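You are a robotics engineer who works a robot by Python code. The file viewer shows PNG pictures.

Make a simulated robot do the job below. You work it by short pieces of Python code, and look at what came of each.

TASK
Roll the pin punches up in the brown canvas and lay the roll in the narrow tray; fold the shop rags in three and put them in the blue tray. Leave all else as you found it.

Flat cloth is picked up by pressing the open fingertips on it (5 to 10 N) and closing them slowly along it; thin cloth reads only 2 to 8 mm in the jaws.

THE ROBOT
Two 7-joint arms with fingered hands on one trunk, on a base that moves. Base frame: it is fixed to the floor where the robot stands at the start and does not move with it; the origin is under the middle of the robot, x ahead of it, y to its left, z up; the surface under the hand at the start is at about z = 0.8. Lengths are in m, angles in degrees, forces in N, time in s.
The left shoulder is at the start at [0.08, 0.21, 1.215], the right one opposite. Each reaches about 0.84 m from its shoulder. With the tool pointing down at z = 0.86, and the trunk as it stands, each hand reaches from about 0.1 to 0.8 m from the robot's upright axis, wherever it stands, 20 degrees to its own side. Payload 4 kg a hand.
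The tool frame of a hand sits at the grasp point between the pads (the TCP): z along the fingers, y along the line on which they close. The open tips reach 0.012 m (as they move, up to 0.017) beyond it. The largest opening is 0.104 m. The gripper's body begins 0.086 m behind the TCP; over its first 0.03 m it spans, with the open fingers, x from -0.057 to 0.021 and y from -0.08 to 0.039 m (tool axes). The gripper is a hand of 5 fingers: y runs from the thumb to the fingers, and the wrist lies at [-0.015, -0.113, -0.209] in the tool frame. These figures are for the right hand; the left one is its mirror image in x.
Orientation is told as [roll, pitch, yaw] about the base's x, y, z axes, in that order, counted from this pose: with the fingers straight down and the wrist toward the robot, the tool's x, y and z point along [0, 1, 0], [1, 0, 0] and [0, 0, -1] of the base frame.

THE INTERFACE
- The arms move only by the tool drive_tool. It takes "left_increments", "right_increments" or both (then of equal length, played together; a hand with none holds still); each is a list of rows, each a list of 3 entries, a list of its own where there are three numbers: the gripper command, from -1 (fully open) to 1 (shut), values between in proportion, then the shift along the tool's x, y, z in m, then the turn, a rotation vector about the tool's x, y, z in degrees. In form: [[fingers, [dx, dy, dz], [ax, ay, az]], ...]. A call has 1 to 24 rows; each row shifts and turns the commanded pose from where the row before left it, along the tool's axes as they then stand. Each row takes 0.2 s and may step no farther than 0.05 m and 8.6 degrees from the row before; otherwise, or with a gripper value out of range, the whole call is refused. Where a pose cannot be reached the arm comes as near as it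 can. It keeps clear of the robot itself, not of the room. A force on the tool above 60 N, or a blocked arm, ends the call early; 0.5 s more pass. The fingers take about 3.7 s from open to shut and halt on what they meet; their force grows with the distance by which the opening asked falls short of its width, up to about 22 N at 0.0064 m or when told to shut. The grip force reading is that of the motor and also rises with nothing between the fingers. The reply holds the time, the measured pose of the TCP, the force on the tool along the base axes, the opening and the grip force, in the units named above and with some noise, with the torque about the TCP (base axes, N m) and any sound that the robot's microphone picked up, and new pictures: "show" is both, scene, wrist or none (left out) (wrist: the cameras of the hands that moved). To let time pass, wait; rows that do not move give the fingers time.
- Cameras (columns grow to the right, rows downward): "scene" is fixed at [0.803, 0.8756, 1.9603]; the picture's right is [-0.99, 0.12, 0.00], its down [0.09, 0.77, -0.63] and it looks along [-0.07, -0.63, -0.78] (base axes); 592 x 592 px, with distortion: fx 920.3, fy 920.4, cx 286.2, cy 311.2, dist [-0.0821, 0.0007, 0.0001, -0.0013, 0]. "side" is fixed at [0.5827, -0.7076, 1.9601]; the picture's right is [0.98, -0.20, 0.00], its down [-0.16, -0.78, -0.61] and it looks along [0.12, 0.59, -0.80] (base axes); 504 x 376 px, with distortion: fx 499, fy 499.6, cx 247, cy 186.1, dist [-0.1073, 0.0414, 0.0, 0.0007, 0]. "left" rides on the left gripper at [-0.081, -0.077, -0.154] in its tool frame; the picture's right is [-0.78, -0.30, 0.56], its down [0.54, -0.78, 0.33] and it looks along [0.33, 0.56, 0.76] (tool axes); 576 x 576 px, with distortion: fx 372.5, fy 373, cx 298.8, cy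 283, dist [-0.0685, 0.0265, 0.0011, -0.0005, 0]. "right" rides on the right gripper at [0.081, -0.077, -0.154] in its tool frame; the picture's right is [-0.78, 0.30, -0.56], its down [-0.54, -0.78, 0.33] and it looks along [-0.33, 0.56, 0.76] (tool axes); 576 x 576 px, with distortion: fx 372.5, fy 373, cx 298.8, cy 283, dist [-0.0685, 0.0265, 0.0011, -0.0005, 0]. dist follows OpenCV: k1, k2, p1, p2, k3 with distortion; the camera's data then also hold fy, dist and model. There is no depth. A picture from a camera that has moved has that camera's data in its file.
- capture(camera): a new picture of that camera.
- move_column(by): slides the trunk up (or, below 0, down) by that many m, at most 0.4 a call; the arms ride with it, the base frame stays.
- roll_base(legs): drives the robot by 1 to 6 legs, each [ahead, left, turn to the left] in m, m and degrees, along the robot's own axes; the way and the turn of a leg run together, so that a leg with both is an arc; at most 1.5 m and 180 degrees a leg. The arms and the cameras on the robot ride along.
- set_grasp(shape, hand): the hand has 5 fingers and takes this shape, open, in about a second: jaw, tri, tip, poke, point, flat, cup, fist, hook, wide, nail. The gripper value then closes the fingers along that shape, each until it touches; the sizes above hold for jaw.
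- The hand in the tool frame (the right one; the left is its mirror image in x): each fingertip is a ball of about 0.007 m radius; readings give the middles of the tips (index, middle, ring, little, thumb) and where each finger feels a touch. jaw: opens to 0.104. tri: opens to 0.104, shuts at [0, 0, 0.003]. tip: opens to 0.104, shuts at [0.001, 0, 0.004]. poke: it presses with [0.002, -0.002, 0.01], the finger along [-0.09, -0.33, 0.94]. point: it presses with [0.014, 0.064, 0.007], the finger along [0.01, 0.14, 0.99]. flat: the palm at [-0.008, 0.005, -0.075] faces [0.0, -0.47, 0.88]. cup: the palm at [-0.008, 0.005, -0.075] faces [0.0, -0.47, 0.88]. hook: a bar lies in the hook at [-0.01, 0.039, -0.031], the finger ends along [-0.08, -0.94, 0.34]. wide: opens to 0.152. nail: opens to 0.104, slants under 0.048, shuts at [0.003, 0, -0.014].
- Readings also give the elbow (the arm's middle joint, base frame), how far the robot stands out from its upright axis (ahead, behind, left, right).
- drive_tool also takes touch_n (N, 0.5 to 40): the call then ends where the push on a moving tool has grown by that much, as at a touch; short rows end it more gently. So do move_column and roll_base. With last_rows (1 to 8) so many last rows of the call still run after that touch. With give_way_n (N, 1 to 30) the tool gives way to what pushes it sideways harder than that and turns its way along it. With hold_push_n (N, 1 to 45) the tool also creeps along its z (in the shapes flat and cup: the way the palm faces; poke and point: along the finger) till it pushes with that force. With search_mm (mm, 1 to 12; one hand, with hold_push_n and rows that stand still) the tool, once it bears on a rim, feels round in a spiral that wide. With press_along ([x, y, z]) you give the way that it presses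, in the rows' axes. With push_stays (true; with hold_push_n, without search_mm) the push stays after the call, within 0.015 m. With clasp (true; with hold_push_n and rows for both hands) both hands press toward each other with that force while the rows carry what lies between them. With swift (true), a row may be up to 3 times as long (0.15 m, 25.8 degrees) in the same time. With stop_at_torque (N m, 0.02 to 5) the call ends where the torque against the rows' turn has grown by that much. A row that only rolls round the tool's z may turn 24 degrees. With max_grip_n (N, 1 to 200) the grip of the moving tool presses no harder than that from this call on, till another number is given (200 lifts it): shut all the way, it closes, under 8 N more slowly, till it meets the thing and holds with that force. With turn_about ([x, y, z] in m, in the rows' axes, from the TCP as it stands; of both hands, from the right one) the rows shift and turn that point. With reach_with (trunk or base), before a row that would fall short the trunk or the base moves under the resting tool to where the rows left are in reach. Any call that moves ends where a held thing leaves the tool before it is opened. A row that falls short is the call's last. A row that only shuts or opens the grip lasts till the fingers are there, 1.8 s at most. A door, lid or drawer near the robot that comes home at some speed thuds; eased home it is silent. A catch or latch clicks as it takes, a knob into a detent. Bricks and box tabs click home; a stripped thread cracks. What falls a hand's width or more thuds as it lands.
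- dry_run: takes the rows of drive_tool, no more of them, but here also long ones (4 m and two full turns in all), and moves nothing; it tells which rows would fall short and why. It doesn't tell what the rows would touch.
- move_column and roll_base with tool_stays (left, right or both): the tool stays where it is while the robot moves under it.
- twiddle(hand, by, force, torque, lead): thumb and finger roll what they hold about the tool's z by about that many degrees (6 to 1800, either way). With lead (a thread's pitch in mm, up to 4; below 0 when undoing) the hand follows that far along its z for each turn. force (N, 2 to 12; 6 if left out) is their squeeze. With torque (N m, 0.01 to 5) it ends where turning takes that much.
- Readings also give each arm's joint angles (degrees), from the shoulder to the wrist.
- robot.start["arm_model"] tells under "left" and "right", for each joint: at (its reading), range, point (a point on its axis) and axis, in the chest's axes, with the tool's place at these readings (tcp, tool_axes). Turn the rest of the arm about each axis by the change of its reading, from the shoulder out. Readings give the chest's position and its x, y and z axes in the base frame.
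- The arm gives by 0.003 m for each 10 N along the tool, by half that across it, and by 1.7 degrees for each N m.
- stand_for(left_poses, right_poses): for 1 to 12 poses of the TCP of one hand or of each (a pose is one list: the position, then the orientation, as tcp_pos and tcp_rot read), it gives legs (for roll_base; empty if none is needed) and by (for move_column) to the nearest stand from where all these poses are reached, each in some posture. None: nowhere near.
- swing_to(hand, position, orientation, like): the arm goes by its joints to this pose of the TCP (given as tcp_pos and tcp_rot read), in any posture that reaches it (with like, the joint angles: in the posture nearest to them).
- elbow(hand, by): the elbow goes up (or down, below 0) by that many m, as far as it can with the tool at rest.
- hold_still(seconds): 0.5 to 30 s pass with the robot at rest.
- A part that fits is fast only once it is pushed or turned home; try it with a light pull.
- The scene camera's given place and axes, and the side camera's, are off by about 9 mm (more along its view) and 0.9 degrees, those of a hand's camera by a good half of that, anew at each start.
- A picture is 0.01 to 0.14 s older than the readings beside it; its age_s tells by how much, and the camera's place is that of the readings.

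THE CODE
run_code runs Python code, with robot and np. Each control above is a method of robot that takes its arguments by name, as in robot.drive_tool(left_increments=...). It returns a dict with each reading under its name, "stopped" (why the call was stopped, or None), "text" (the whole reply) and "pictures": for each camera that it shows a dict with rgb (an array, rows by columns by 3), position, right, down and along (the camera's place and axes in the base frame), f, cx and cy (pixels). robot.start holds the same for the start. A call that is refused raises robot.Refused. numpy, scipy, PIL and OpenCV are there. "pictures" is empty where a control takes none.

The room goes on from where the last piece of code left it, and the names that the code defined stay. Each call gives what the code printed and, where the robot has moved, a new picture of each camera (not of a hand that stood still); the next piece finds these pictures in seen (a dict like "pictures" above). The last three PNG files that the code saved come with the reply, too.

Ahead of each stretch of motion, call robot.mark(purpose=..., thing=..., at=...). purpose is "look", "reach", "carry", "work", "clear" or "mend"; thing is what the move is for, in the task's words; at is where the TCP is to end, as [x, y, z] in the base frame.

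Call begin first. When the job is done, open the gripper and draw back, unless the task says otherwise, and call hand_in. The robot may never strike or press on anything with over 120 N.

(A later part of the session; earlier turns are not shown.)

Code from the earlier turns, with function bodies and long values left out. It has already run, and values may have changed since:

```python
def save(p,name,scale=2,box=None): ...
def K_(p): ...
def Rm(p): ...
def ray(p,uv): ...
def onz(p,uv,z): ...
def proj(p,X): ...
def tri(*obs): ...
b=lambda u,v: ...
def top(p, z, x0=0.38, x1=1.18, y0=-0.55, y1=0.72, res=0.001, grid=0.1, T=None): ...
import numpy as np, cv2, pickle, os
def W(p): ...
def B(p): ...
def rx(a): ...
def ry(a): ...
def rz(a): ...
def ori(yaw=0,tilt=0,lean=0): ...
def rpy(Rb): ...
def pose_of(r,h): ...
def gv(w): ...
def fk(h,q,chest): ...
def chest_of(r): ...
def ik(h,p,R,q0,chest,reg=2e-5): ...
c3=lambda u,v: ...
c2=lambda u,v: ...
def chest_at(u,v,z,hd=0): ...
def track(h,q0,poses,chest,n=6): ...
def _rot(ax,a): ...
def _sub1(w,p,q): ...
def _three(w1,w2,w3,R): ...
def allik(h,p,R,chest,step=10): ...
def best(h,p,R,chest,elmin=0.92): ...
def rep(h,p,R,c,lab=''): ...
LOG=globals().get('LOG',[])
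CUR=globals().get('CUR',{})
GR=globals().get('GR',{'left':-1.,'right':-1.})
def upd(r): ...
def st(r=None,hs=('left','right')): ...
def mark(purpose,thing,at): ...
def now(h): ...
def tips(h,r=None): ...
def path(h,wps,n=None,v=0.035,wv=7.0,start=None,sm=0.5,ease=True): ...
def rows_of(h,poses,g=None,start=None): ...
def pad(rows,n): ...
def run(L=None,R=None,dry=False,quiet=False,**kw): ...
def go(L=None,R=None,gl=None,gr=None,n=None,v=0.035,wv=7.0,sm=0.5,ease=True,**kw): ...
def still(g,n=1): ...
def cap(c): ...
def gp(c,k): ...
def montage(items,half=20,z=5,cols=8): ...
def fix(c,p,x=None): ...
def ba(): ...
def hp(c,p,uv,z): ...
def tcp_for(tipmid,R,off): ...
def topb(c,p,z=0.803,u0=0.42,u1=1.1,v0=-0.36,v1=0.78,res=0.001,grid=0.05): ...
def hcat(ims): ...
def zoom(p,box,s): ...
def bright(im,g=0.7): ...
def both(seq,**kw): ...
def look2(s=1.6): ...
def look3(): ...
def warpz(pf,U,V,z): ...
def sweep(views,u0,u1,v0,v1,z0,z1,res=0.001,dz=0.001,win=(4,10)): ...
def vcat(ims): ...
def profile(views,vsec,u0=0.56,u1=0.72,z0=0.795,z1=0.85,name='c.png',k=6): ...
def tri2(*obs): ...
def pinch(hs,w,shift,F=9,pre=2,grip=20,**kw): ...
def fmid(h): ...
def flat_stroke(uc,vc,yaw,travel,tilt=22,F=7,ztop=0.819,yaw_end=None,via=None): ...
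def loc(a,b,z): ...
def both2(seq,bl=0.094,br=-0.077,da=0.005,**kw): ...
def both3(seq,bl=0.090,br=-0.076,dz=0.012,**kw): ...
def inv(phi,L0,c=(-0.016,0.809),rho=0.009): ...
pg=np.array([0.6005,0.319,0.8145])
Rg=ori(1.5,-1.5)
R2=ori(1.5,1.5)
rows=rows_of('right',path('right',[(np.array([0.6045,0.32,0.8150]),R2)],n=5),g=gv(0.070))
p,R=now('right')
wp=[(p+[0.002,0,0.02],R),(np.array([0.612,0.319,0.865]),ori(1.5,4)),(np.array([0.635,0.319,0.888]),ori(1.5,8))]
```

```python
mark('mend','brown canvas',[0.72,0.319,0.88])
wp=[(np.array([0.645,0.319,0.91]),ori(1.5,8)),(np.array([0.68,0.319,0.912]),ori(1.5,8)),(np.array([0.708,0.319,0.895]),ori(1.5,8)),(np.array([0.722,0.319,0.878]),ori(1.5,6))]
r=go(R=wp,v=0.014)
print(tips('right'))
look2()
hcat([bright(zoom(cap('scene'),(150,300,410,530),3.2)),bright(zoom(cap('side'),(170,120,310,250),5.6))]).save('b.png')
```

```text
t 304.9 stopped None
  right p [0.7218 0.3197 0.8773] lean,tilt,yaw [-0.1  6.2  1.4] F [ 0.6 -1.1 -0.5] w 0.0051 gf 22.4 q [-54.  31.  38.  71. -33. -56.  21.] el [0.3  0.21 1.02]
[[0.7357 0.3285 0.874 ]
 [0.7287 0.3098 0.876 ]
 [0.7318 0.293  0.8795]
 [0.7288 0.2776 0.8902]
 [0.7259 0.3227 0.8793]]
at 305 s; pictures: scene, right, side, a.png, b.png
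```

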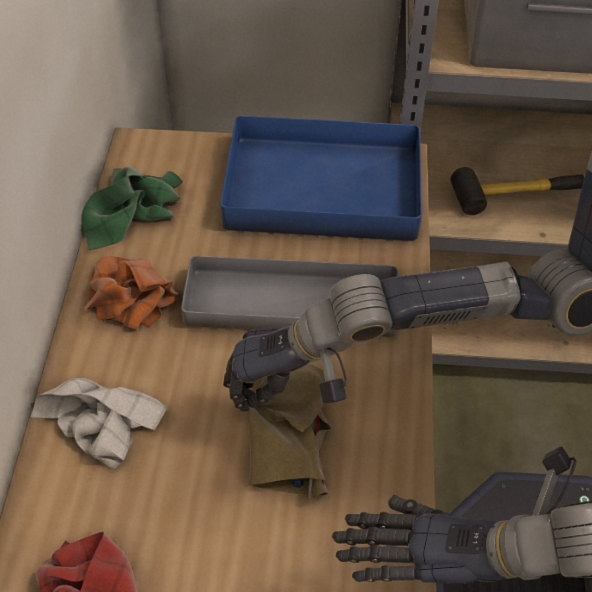

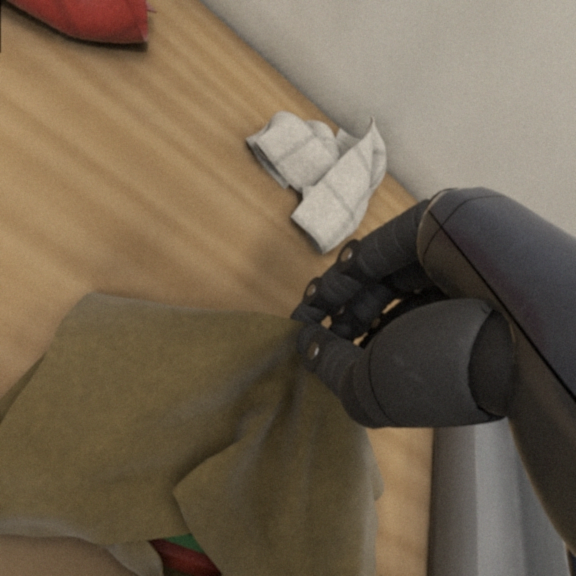

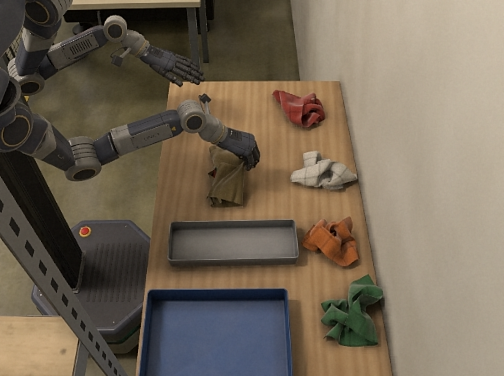

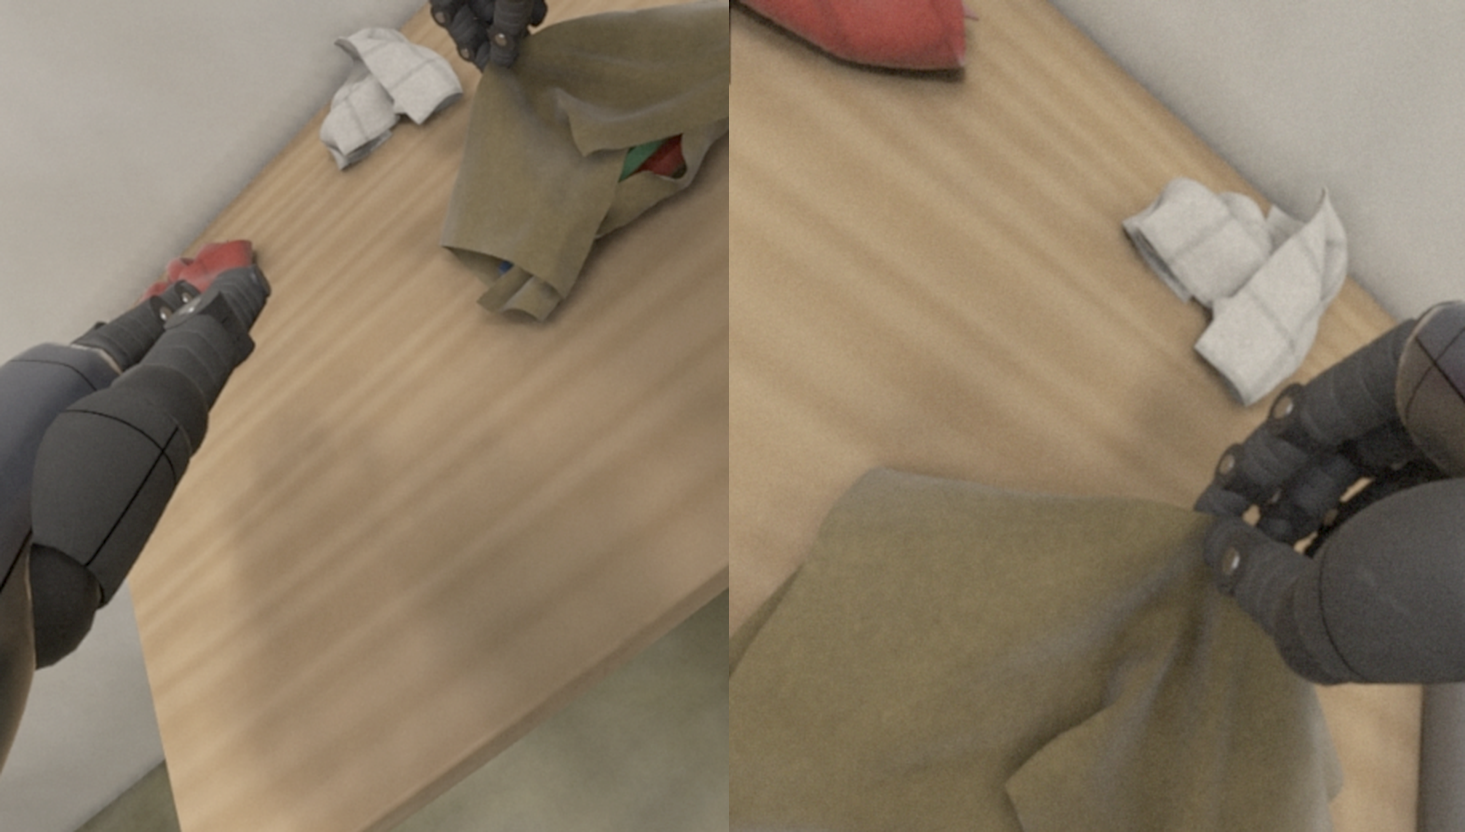

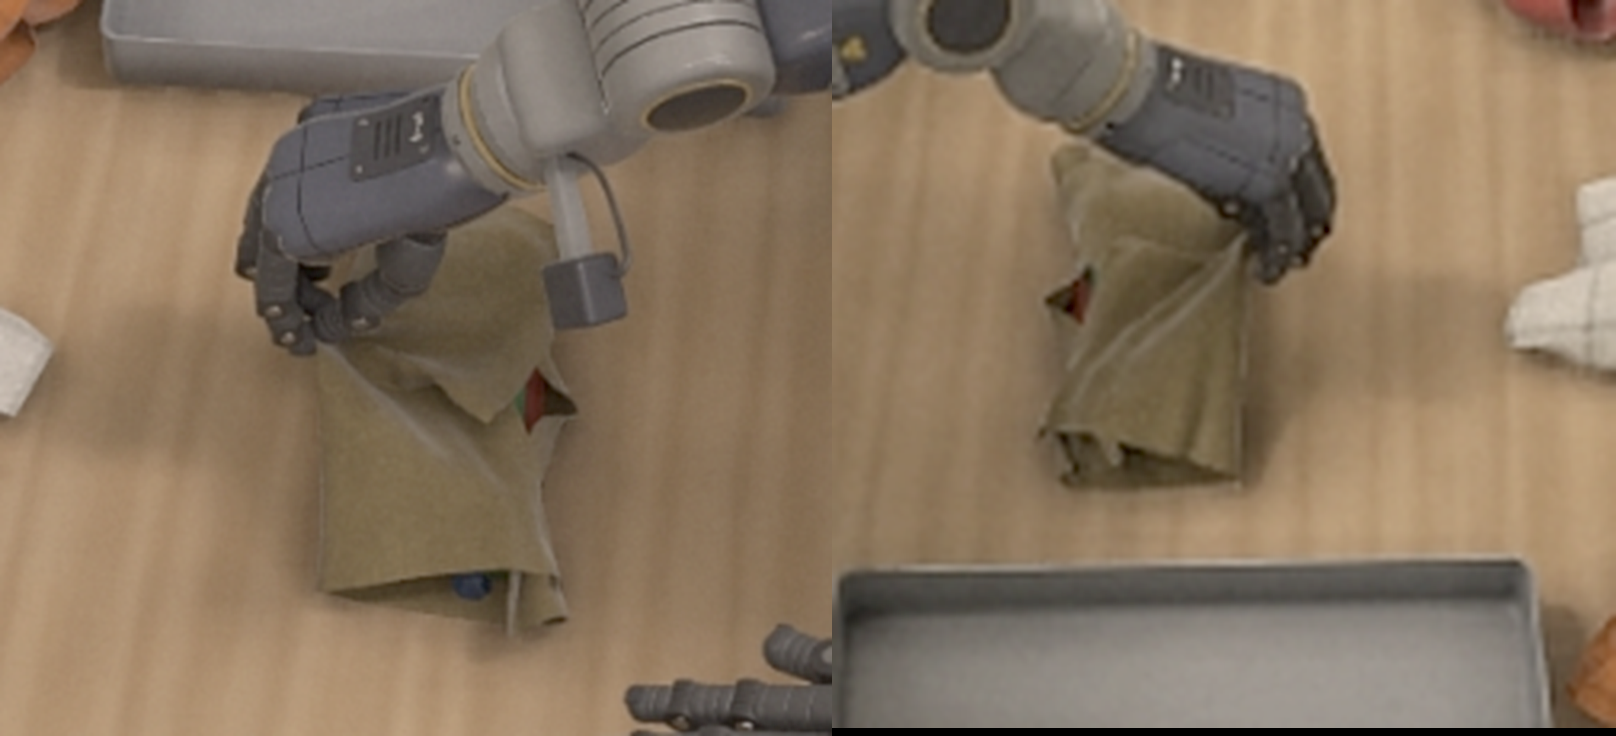

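```python
V=[(c,cap(c)) for c in ('scene','side','right','left')];D=dict(V)
hcat([bright(topb(c,D[c],0.81,0.57,0.77,0.16,0.48,0.0005,0.02)) for c in ('scene','side')]).save('a.png')
hcat([bright(zoom(D['left'],(380,0,576,220),4.5)),bright(zoom(D['scene'],(235,350,345,510),6.2))]).save('b.png')
hcat([bright(topb(c,D[c],0.81,0.57,0.77,0.16,0.48,0.0005,0.02)) for c in ('left','right')]).save('c.png')
for k in LOG[-3:]: print([l for l in k['text'].split('\n') if 'sound' in l or 'heard' in l])
```

```text
[]
[]
[]
at 305 s; pictures: a.png, b.png, c.png
```

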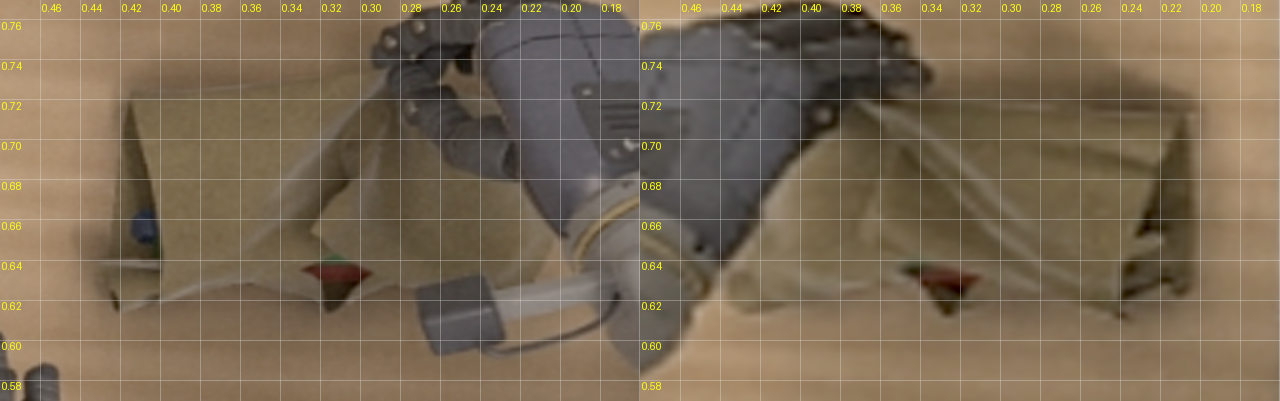

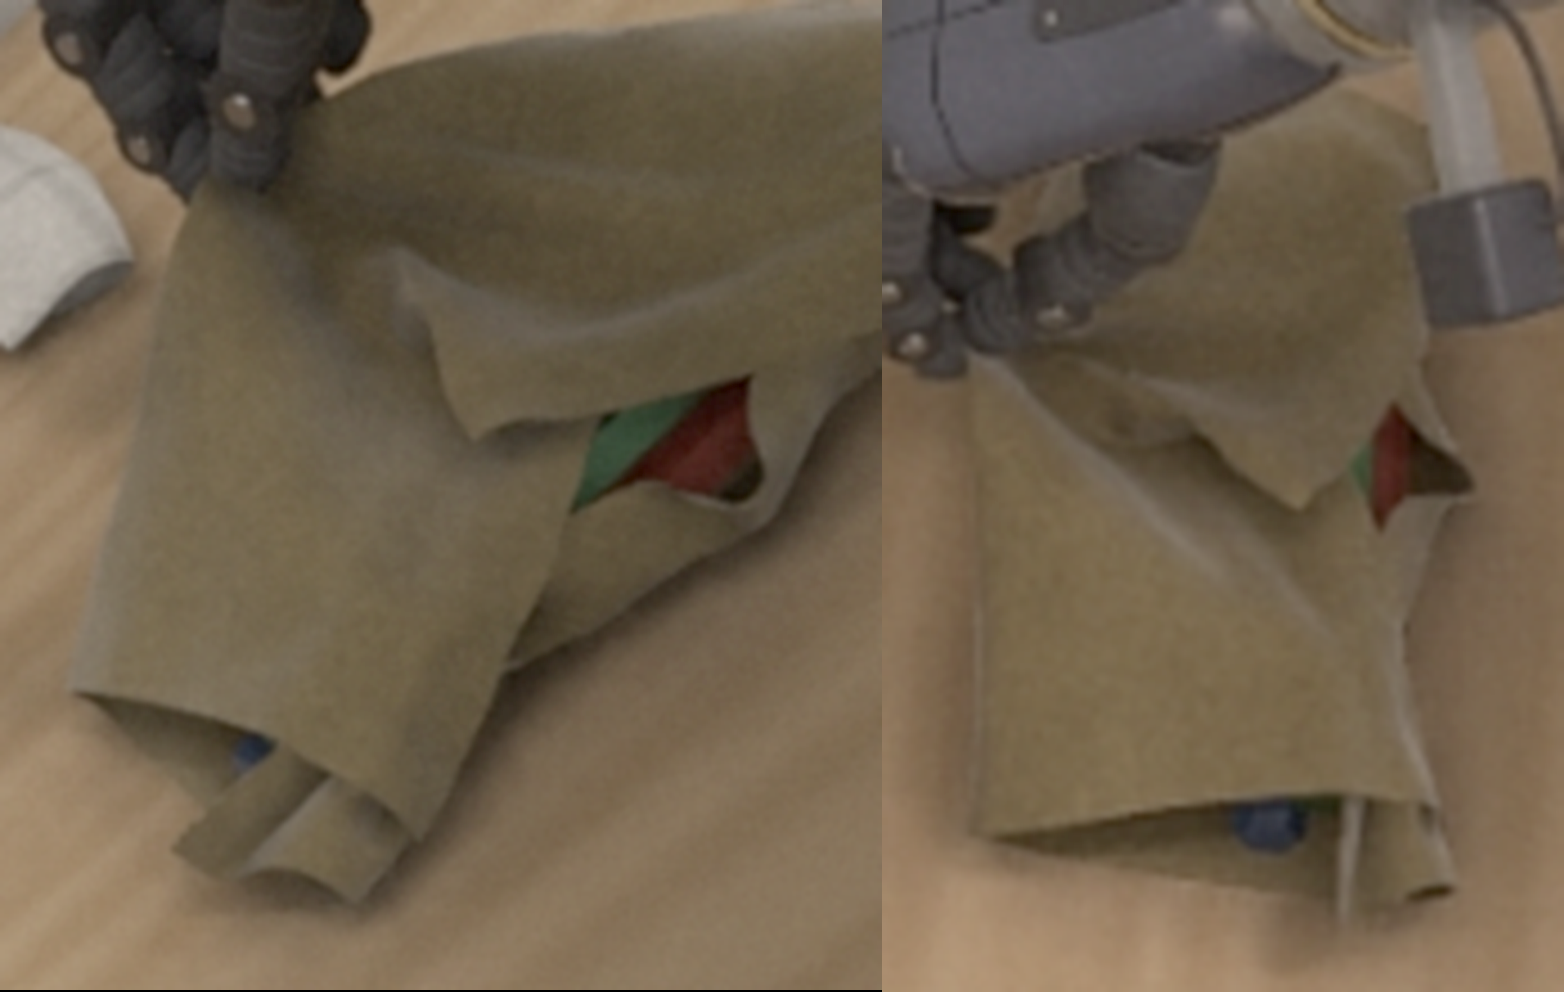

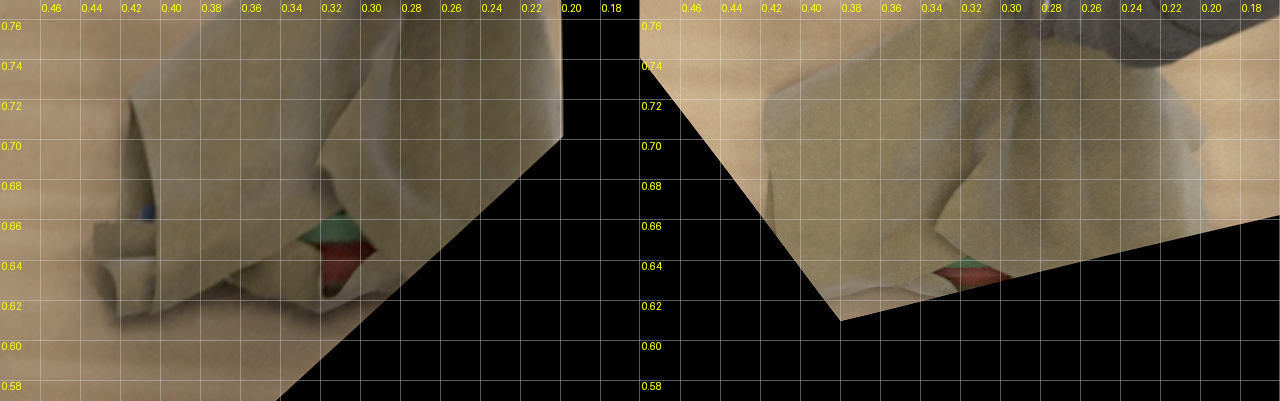

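```python
mark('mend','brown canvas',[0.68,0.32,0.868])
r=go(R=[(np.array([0.68,0.321,0.868]),ori(1.5,0))],v=0.012)
def lk(name='b.png'):
    hcat([bright(zoom(cap('left'),(350,0,576,260),3.6)),bright(zoom(cap('scene'),(235,340,385,520),5.2)),bright(zoom(cap('side'),(170,135,260,225),7))]).save(name)
lk()
```

```text
t 306.5 stopped None
  right p [0.6801 0.3209 0.8675] lean,tilt,yaw [-0.1 -0.3  1.9] F [ 2.  -1.1  1.5] w 0.0051 gf 21.7 q [-58.  28.  38.  76. -30. -64.  21.] el [0.29 0.2  1.01]
at 306 s; pictures: scene, right, side
```

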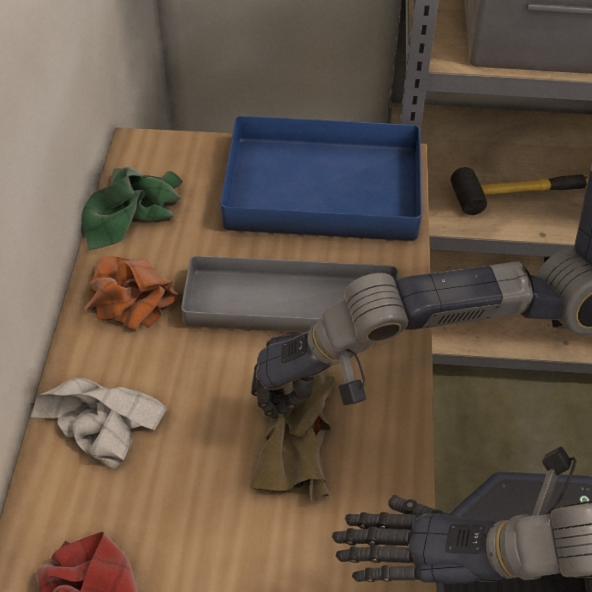

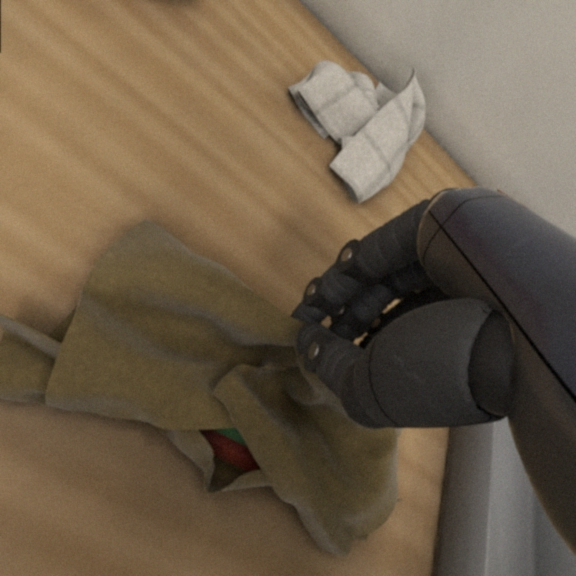

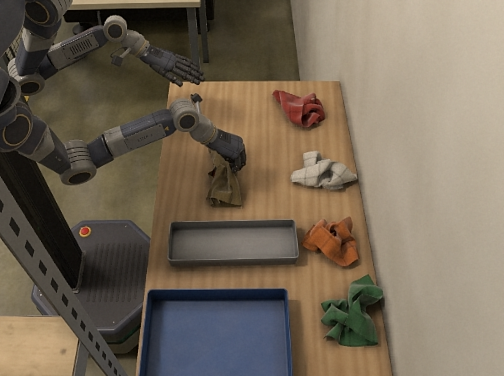

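```python
mark('mend','brown canvas',[0.778,0.319,0.822])
r=go(R=[(np.array([0.725,0.32,0.868]),ori(1.5,3)),(np.array([0.76,0.319,0.845]),ori(1.5,5)),(np.array([0.778,0.319,0.822]),ori(1.5,6))],v=0.018)
def lk(name='b.png'):
    hcat([bright(zoom(cap('left'),(330,0,576,260),3.0)),bright(zoom(cap('scene'),(195,340,365,520),4.3))]).save(name)
    hcat([bright(topb(c,cap(c),0.806,0.57,0.84,0.15,0.47,0.0005,0.02)) for c in ('scene','side')]).save('a.png')
lk()
```

```text
t 308.6 stopped None
  right p [0.7774 0.3191 0.8227] lean,tilt,yaw [0.3 6.  1.6] F [-0.2 -1.3  1.8] w 0.0051 gf 21.6 q [-43.  39.  36.  48. -38. -41.  24.] el [0.35 0.22 1.04]
at 309 s; pictures: scene, right, side, b.png, a.png
```

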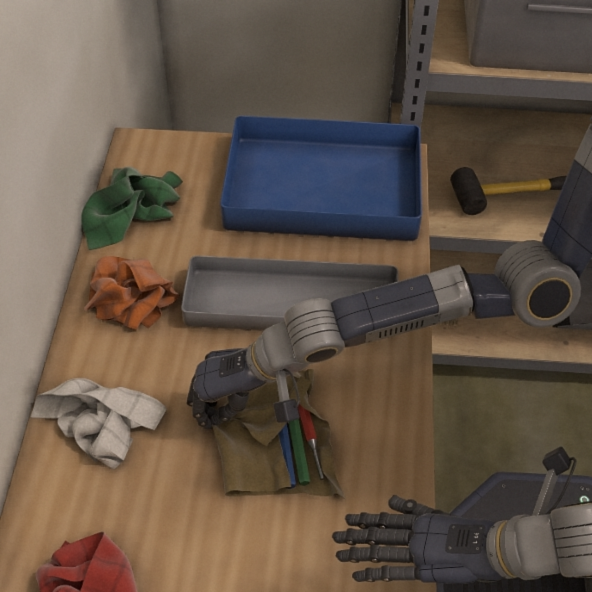

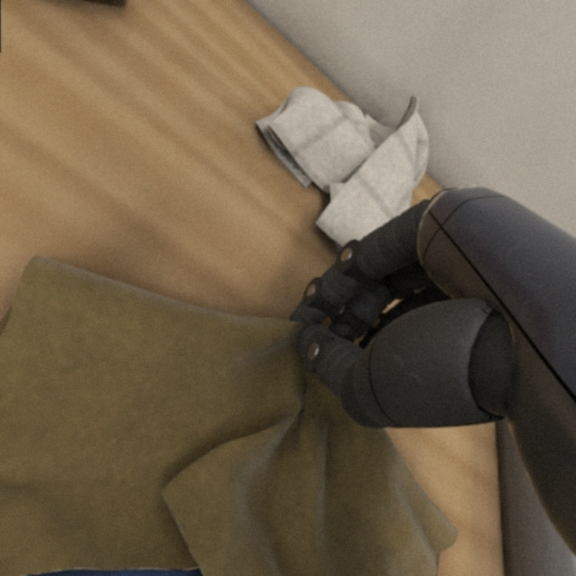

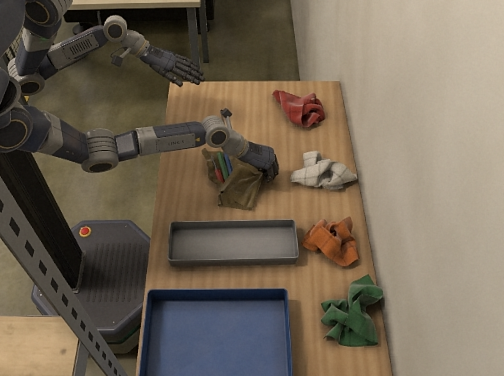

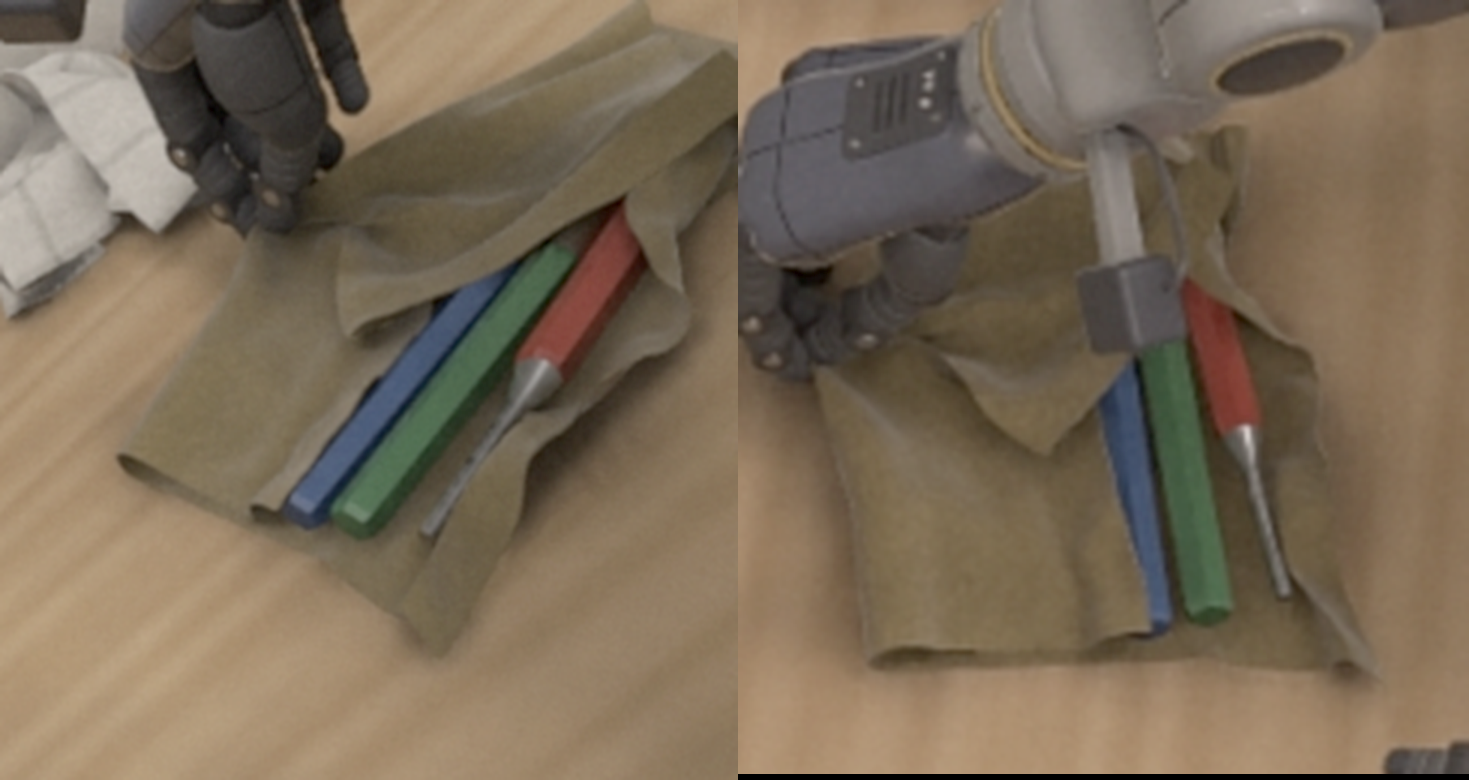

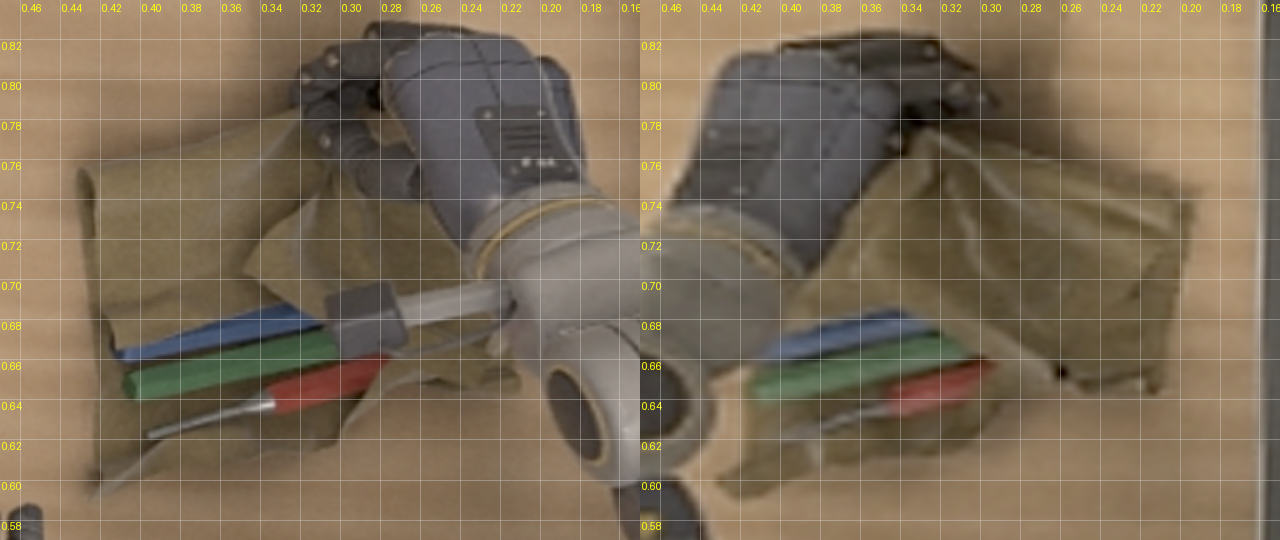

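```python
mark('mend','brown canvas',[0.60,0.10,0.97])
r=run(None,[[gv(0.04),[0,0,0],[0,0,0]]],quiet=True)
p,R=now('right')
r=go(R=[(p+[0,0,0.05],R),(np.array([0.68,0.22,0.93]),ori(8,5)),(np.array([0.58,0.12,0.96]),ori(15,5))],v=0.035)
def lk(name='b.png'):
    hcat([bright(zoom(cap('left'),(330,0,576,260),3.0)),bright(zoom(cap('right'),(0,40,300,340),2.6))]).save(name)
    hcat([bright(topb(c,cap(c),0.806,0.55,0.85,0.14,0.48,0.00045,0.02)) for c in ('scene','side')]).save('a.png')
lk()
```

```text
t 313.6 stopped None
  right p [0.5792 0.1204 0.9603] lean,tilt,yaw [-0.2  4.7 14.9] F [2.6 0.6 2.7] w 0.0392 gf 0.0 q [-42.  -0.  46. 122.  13. -81. -16.] el [0.21 0.09 0.99]
at 314 s; pictures: scene, right, side, b.png, a.png
```

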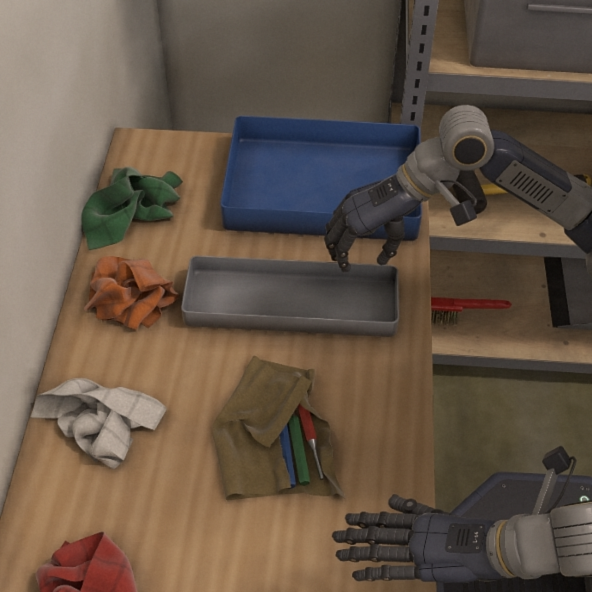

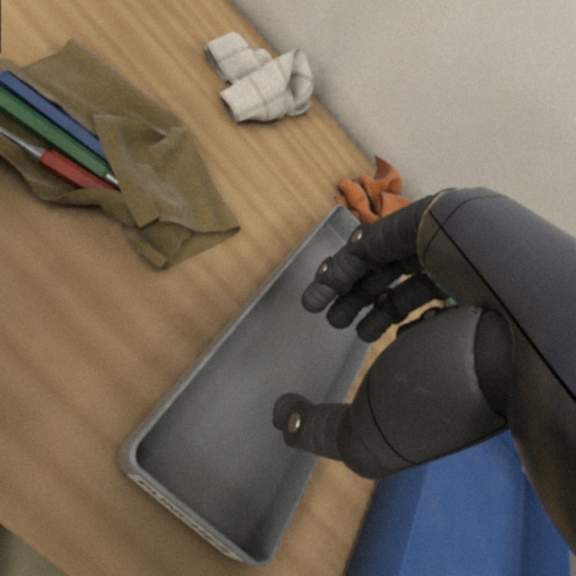

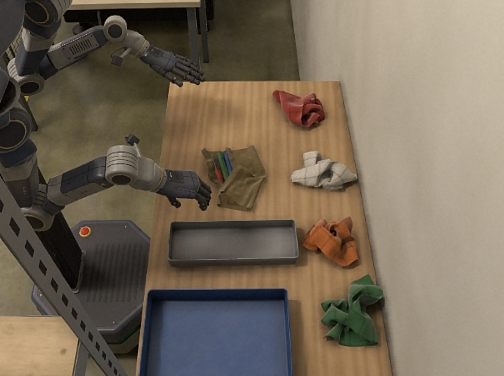

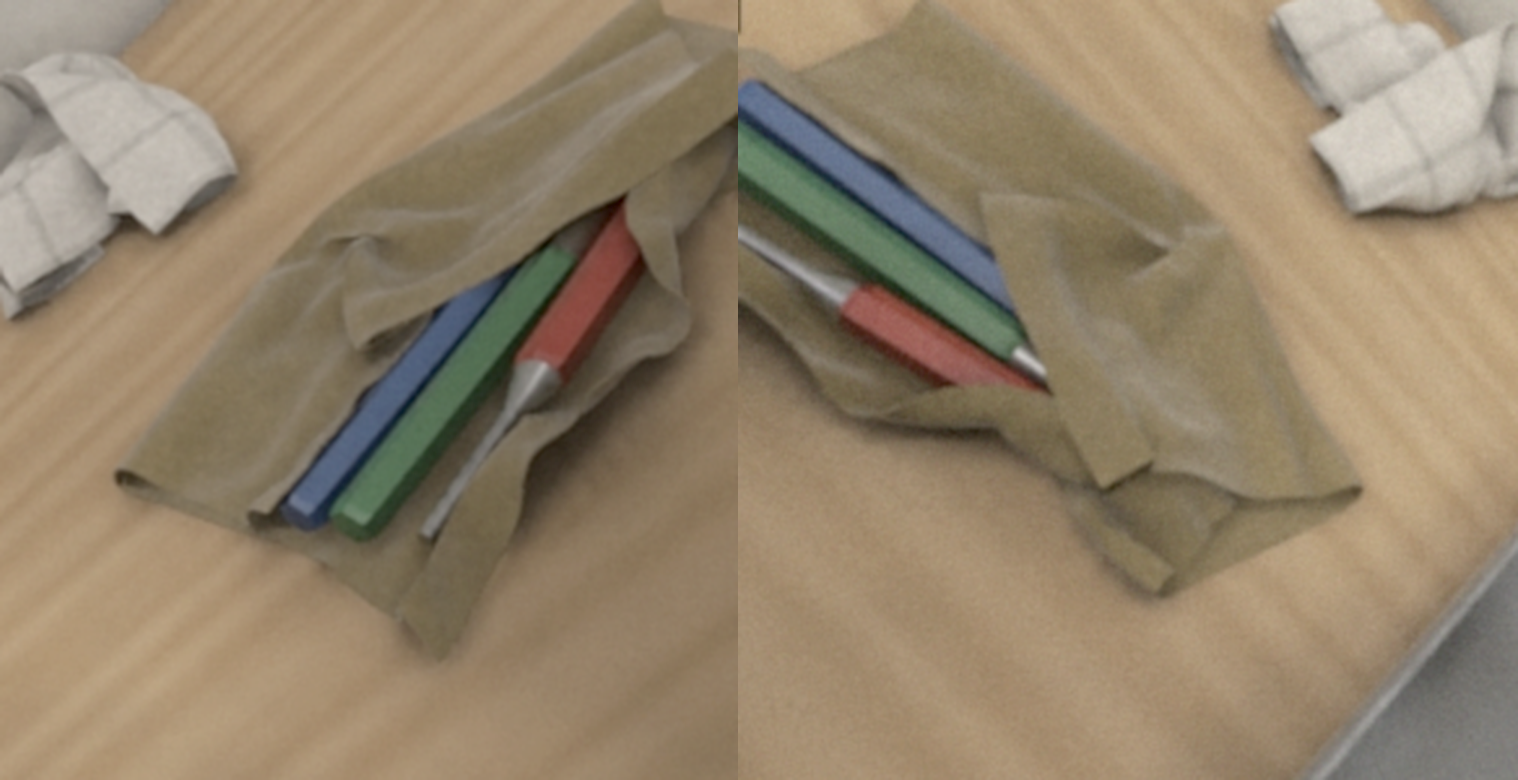

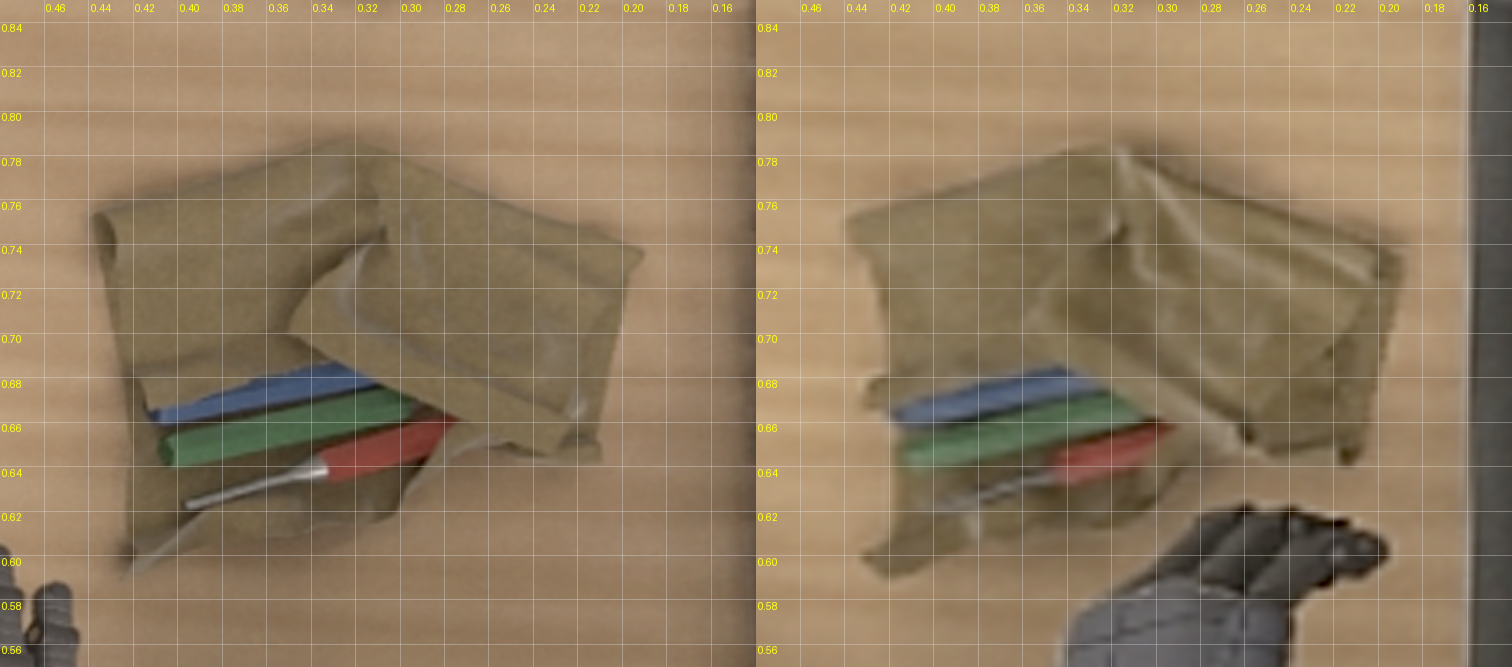

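```python
mark('mend','brown canvas',[0.69,0.40,0.82])
r=upd(robot.roll_base(legs=[[0.06,0,0]])); 
r=upd(robot.set_grasp(shape='jaw',hand='left')); GR['left']=-1
st(); c=chest_of(CUR); print(c)
OFFC=np.array([0,0,0.004])
RL=ori(-20,8); RR=ori(20,8)
pl0=np.array([0.694,0.395,0.8125]); pr0=np.array([0.716,0.262,0.8125])
pl1=np.array([0.83,0.42,0.8125]); pr1=np.array([0.835,0.225,0.8125])
for h,p_,R_ in [('left',pl0,RL),('right',pr0,RR),('left',pl1,RL),('right',pr1,RR)]: rep(h,p_,R_,c)
def camp(h,p,R): return p+R@np.array([(-0.081 if h=='left' else 0.081),-0.077,-0.154])
for yl,yr in [(-20,20),(-30,30),(-35,35),(-45,45)]:
    print(yl,camp('left',pl0,ori(yl,8))-camp('right',pr0,ori(yr,8)))
```

```text
t 316.1 stopped None
  left p [0.5591 0.5697 0.9336] lean,tilt,yaw [  0.    9.8 -11.9] F [-2.4  1.3  2.8] w 0.0977 gf 0.1 q [-15. -26.  40. 127.  41. -64. -32.] el [0.14 0.53 1.02]
  right p [0.6396 0.1203 0.9609] lean,tilt,yaw [-0.2  4.9 14.9] F [0.7 1.5 1.8] w 0.0392 gf 0.0 q [-42.  -0.  46. 122.  13. -81. -16.] el [0.27 0.09 0.99]
(array([0.2119, 0.2986, 1.2861]), array([[ 1.    , -0.0037,  0.001 ],
       [ 0.0037,  1.    ,  0.0003],
       [-0.001 , -0.0002,  1.    ]]))
   left  [0.694  0.395  0.8125] ('m41', array([  63.,   31., -106.,   89.,    8.,  -40.,   32.]), array([0.3433, 0.6573, 1.032 ]))
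   right  [0.716  0.262  0.8125] ('m65', array([ 36.,  16., -71.,  82.,   1., -45.,  20.]), array([0.3412, 0.0282, 0.9955]))
   left  [0.83   0.42   0.8125] ('m57', array([  2.,  26.,  -9.,  59.,  19., -42., -21.]), array([0.4033, 0.5143, 1.0087]))
   right  [0.835  0.225  0.8125] ('m55', array([ 25.,  50., -88.,  57.,  28., -30.,  36.]), array([ 0.4903, -0.0262,  1.092 ]))
-20 [-0.022   0.0476  0.    ]
-30 [-0.022   0.0904  0.    ]
-35 [-0.022   0.1124  0.    ]
-45 [-0.022   0.1566  0.    ]
at 316 s; pictures: scene, right, left, side
```

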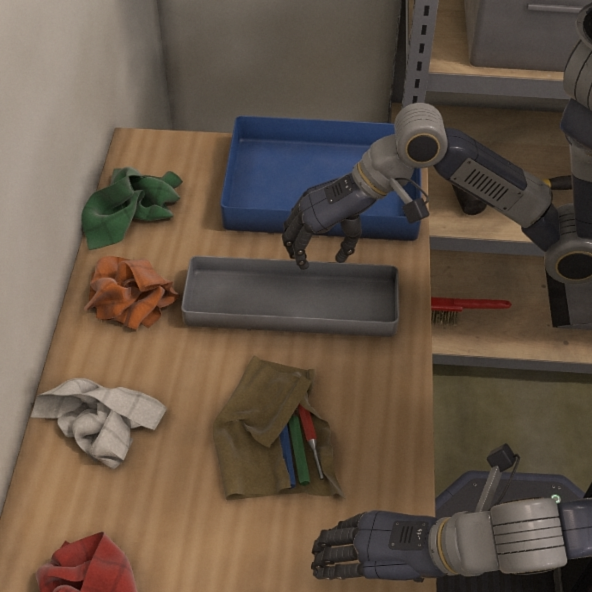

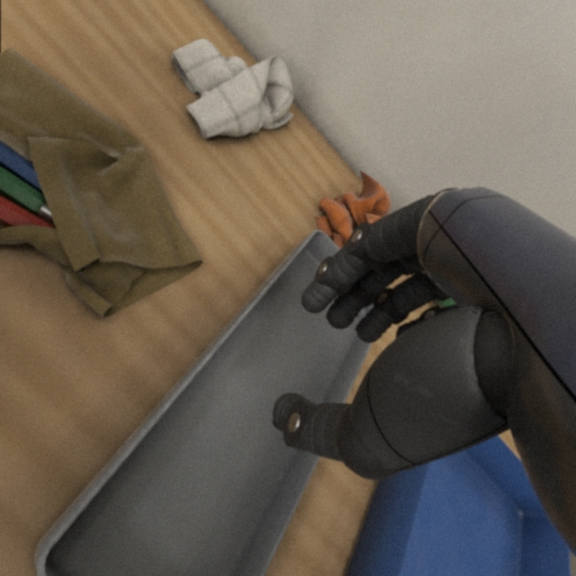

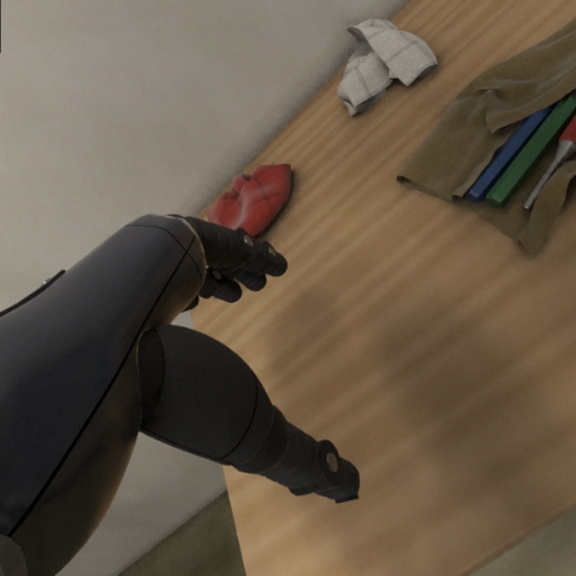

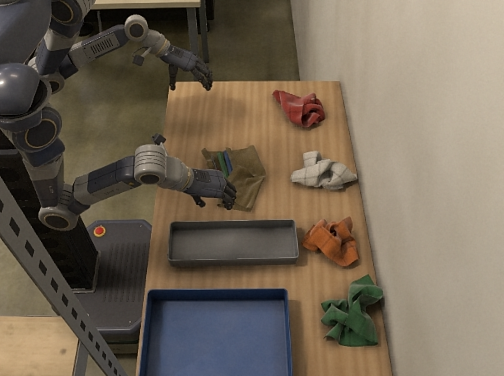

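```python
RL=ori(-32,-2); RR=ori(32,-2)
pl0=np.array([0.698,0.396,0.8135]); pr0=np.array([0.719,0.262,0.8135])
mark('mend','brown canvas',pl0)
r=go(L=[(np.array([0.66,0.46,0.89]),ori(-25,3)),(pl0+[0,0,0.028],RL),(pl0,RL)],R=[(np.array([0.70,0.22,0.91]),ori(26,1)),(pr0+[0,0,0.028],RR),(pr0,RR)],gl=1,gr=1,n=16,max_grip_n=10)
print(tips('left'),tips('right'))
look2()
```

```text
t 320.2 stopped None
  left p [0.6987 0.3958 0.8132] lean,tilt,yaw [  0.1  -2.  -31.8] F [-2.9  0.5  1.1] w 0.0041 gf 0.2 q [-30.  10.  26.  84.  13. -63. -32.] el [0.32 0.48 0.99]
  right p [0.7191 0.2621 0.8131] lean,tilt,yaw [ 0.2 -1.8 32. ] F [0.8 2.6 2. ] w 0.0 gf 10.0 q [-45.  18.  38.  78.   5. -60. -28.] el [0.34 0.15 1.  ]
[[0.6982 0.3888 0.8083]
 [0.7097 0.4015 0.8088]
 [0.718  0.4161 0.8126]
 [0.7587 0.4097 0.8253]
 [0.6869 0.4034 0.8112]] [[0.7191 0.27   0.8093]
 [0.7268 0.2549 0.81  ]
 [0.7341 0.2392 0.8136]
 [0.7449 0.228  0.8256]
 [0.7151 0.2578 0.8113]]
at 320 s; pictures: scene, right, left, side, a.png
```

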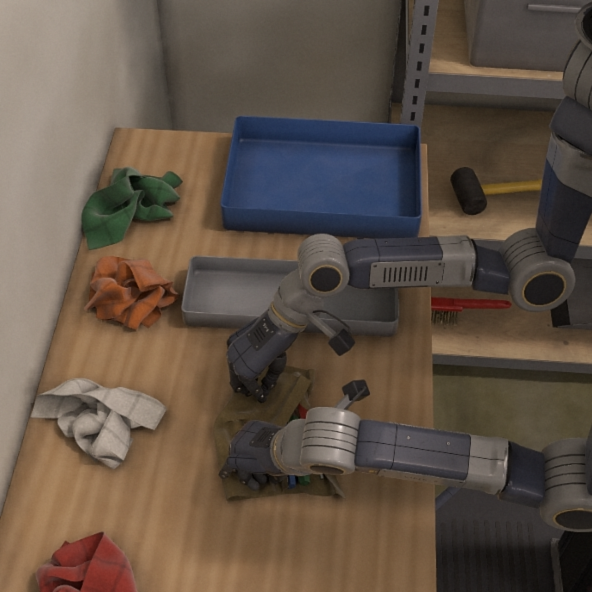

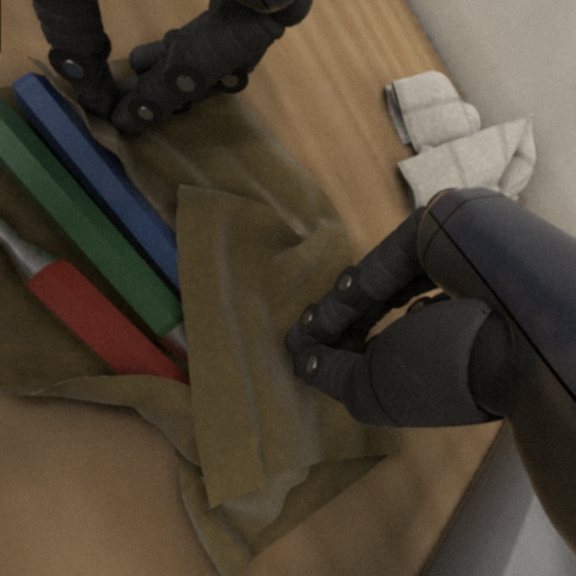

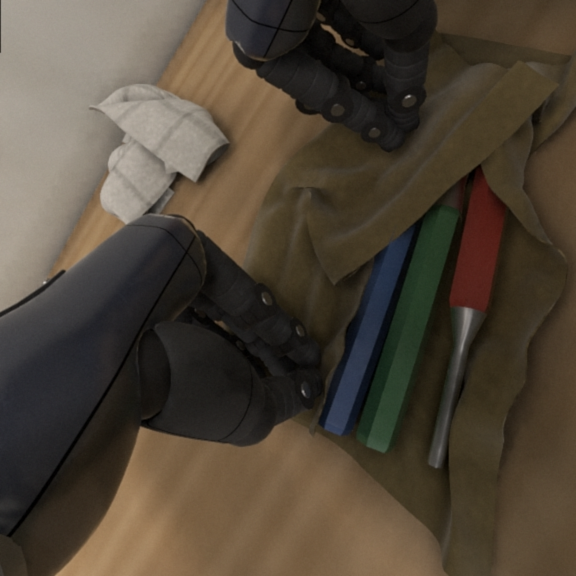

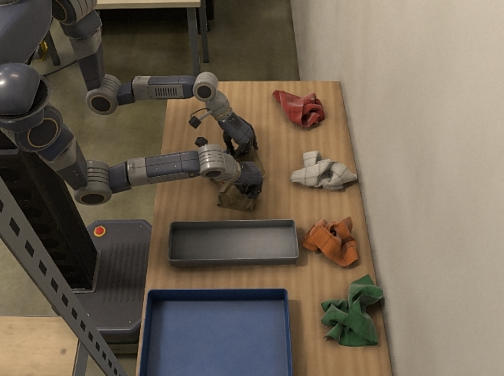

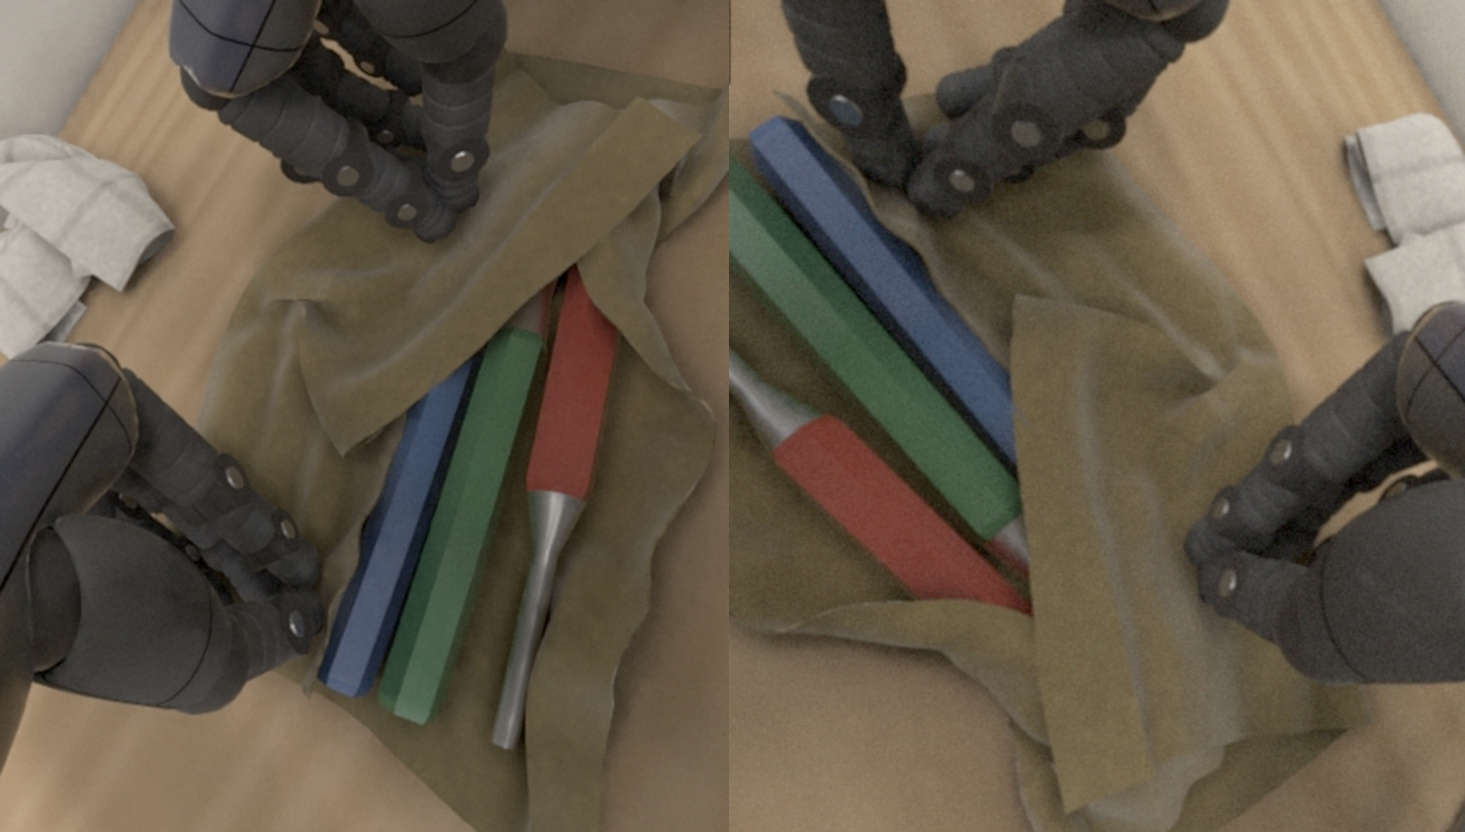

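```python
mark('mend','brown canvas',[0.82,0.413,0.812])
r=run(still(1,2),still(1,2),hold_push_n=6.5,quiet=True)
pl,_=now('left'); pr,_=now('right')
r=go(L=[(np.array([0.82,0.413,pl[2]]),ori(-25,0))],R=[(np.array([0.815,0.232,pr[2]]),ori(25,0))],n=12,hold_push_n=6.5)
look2()
hcat([bright(topb(c,cap(c),0.806,0.55,0.90,0.14,0.48,0.00045,0.02)) for c in ('scene','side')]).save('b.png')
```

```text
t 324.6 stopped None
  left p [0.8196 0.4113 0.812 ] lean,tilt,yaw [ -0.3  -0.2 -25.5] F [-4.1 -1.2  5.8] w 0.0 gf 10.4 q [-19.  32.  26.  57.   7. -55. -36.] el [0.42 0.45 1.02]
  right p [0.8149 0.2327 0.8122] lean,tilt,yaw [-0.  -0.1 25.4] F [-2.4  2.4  6.1] w 0.0 gf 10.1 q [-31.  34.  38.  57.  -1. -52. -33.] el [0.42 0.18 1.03]
at 325 s; pictures: scene, right, left, side, a.png, b.png
```

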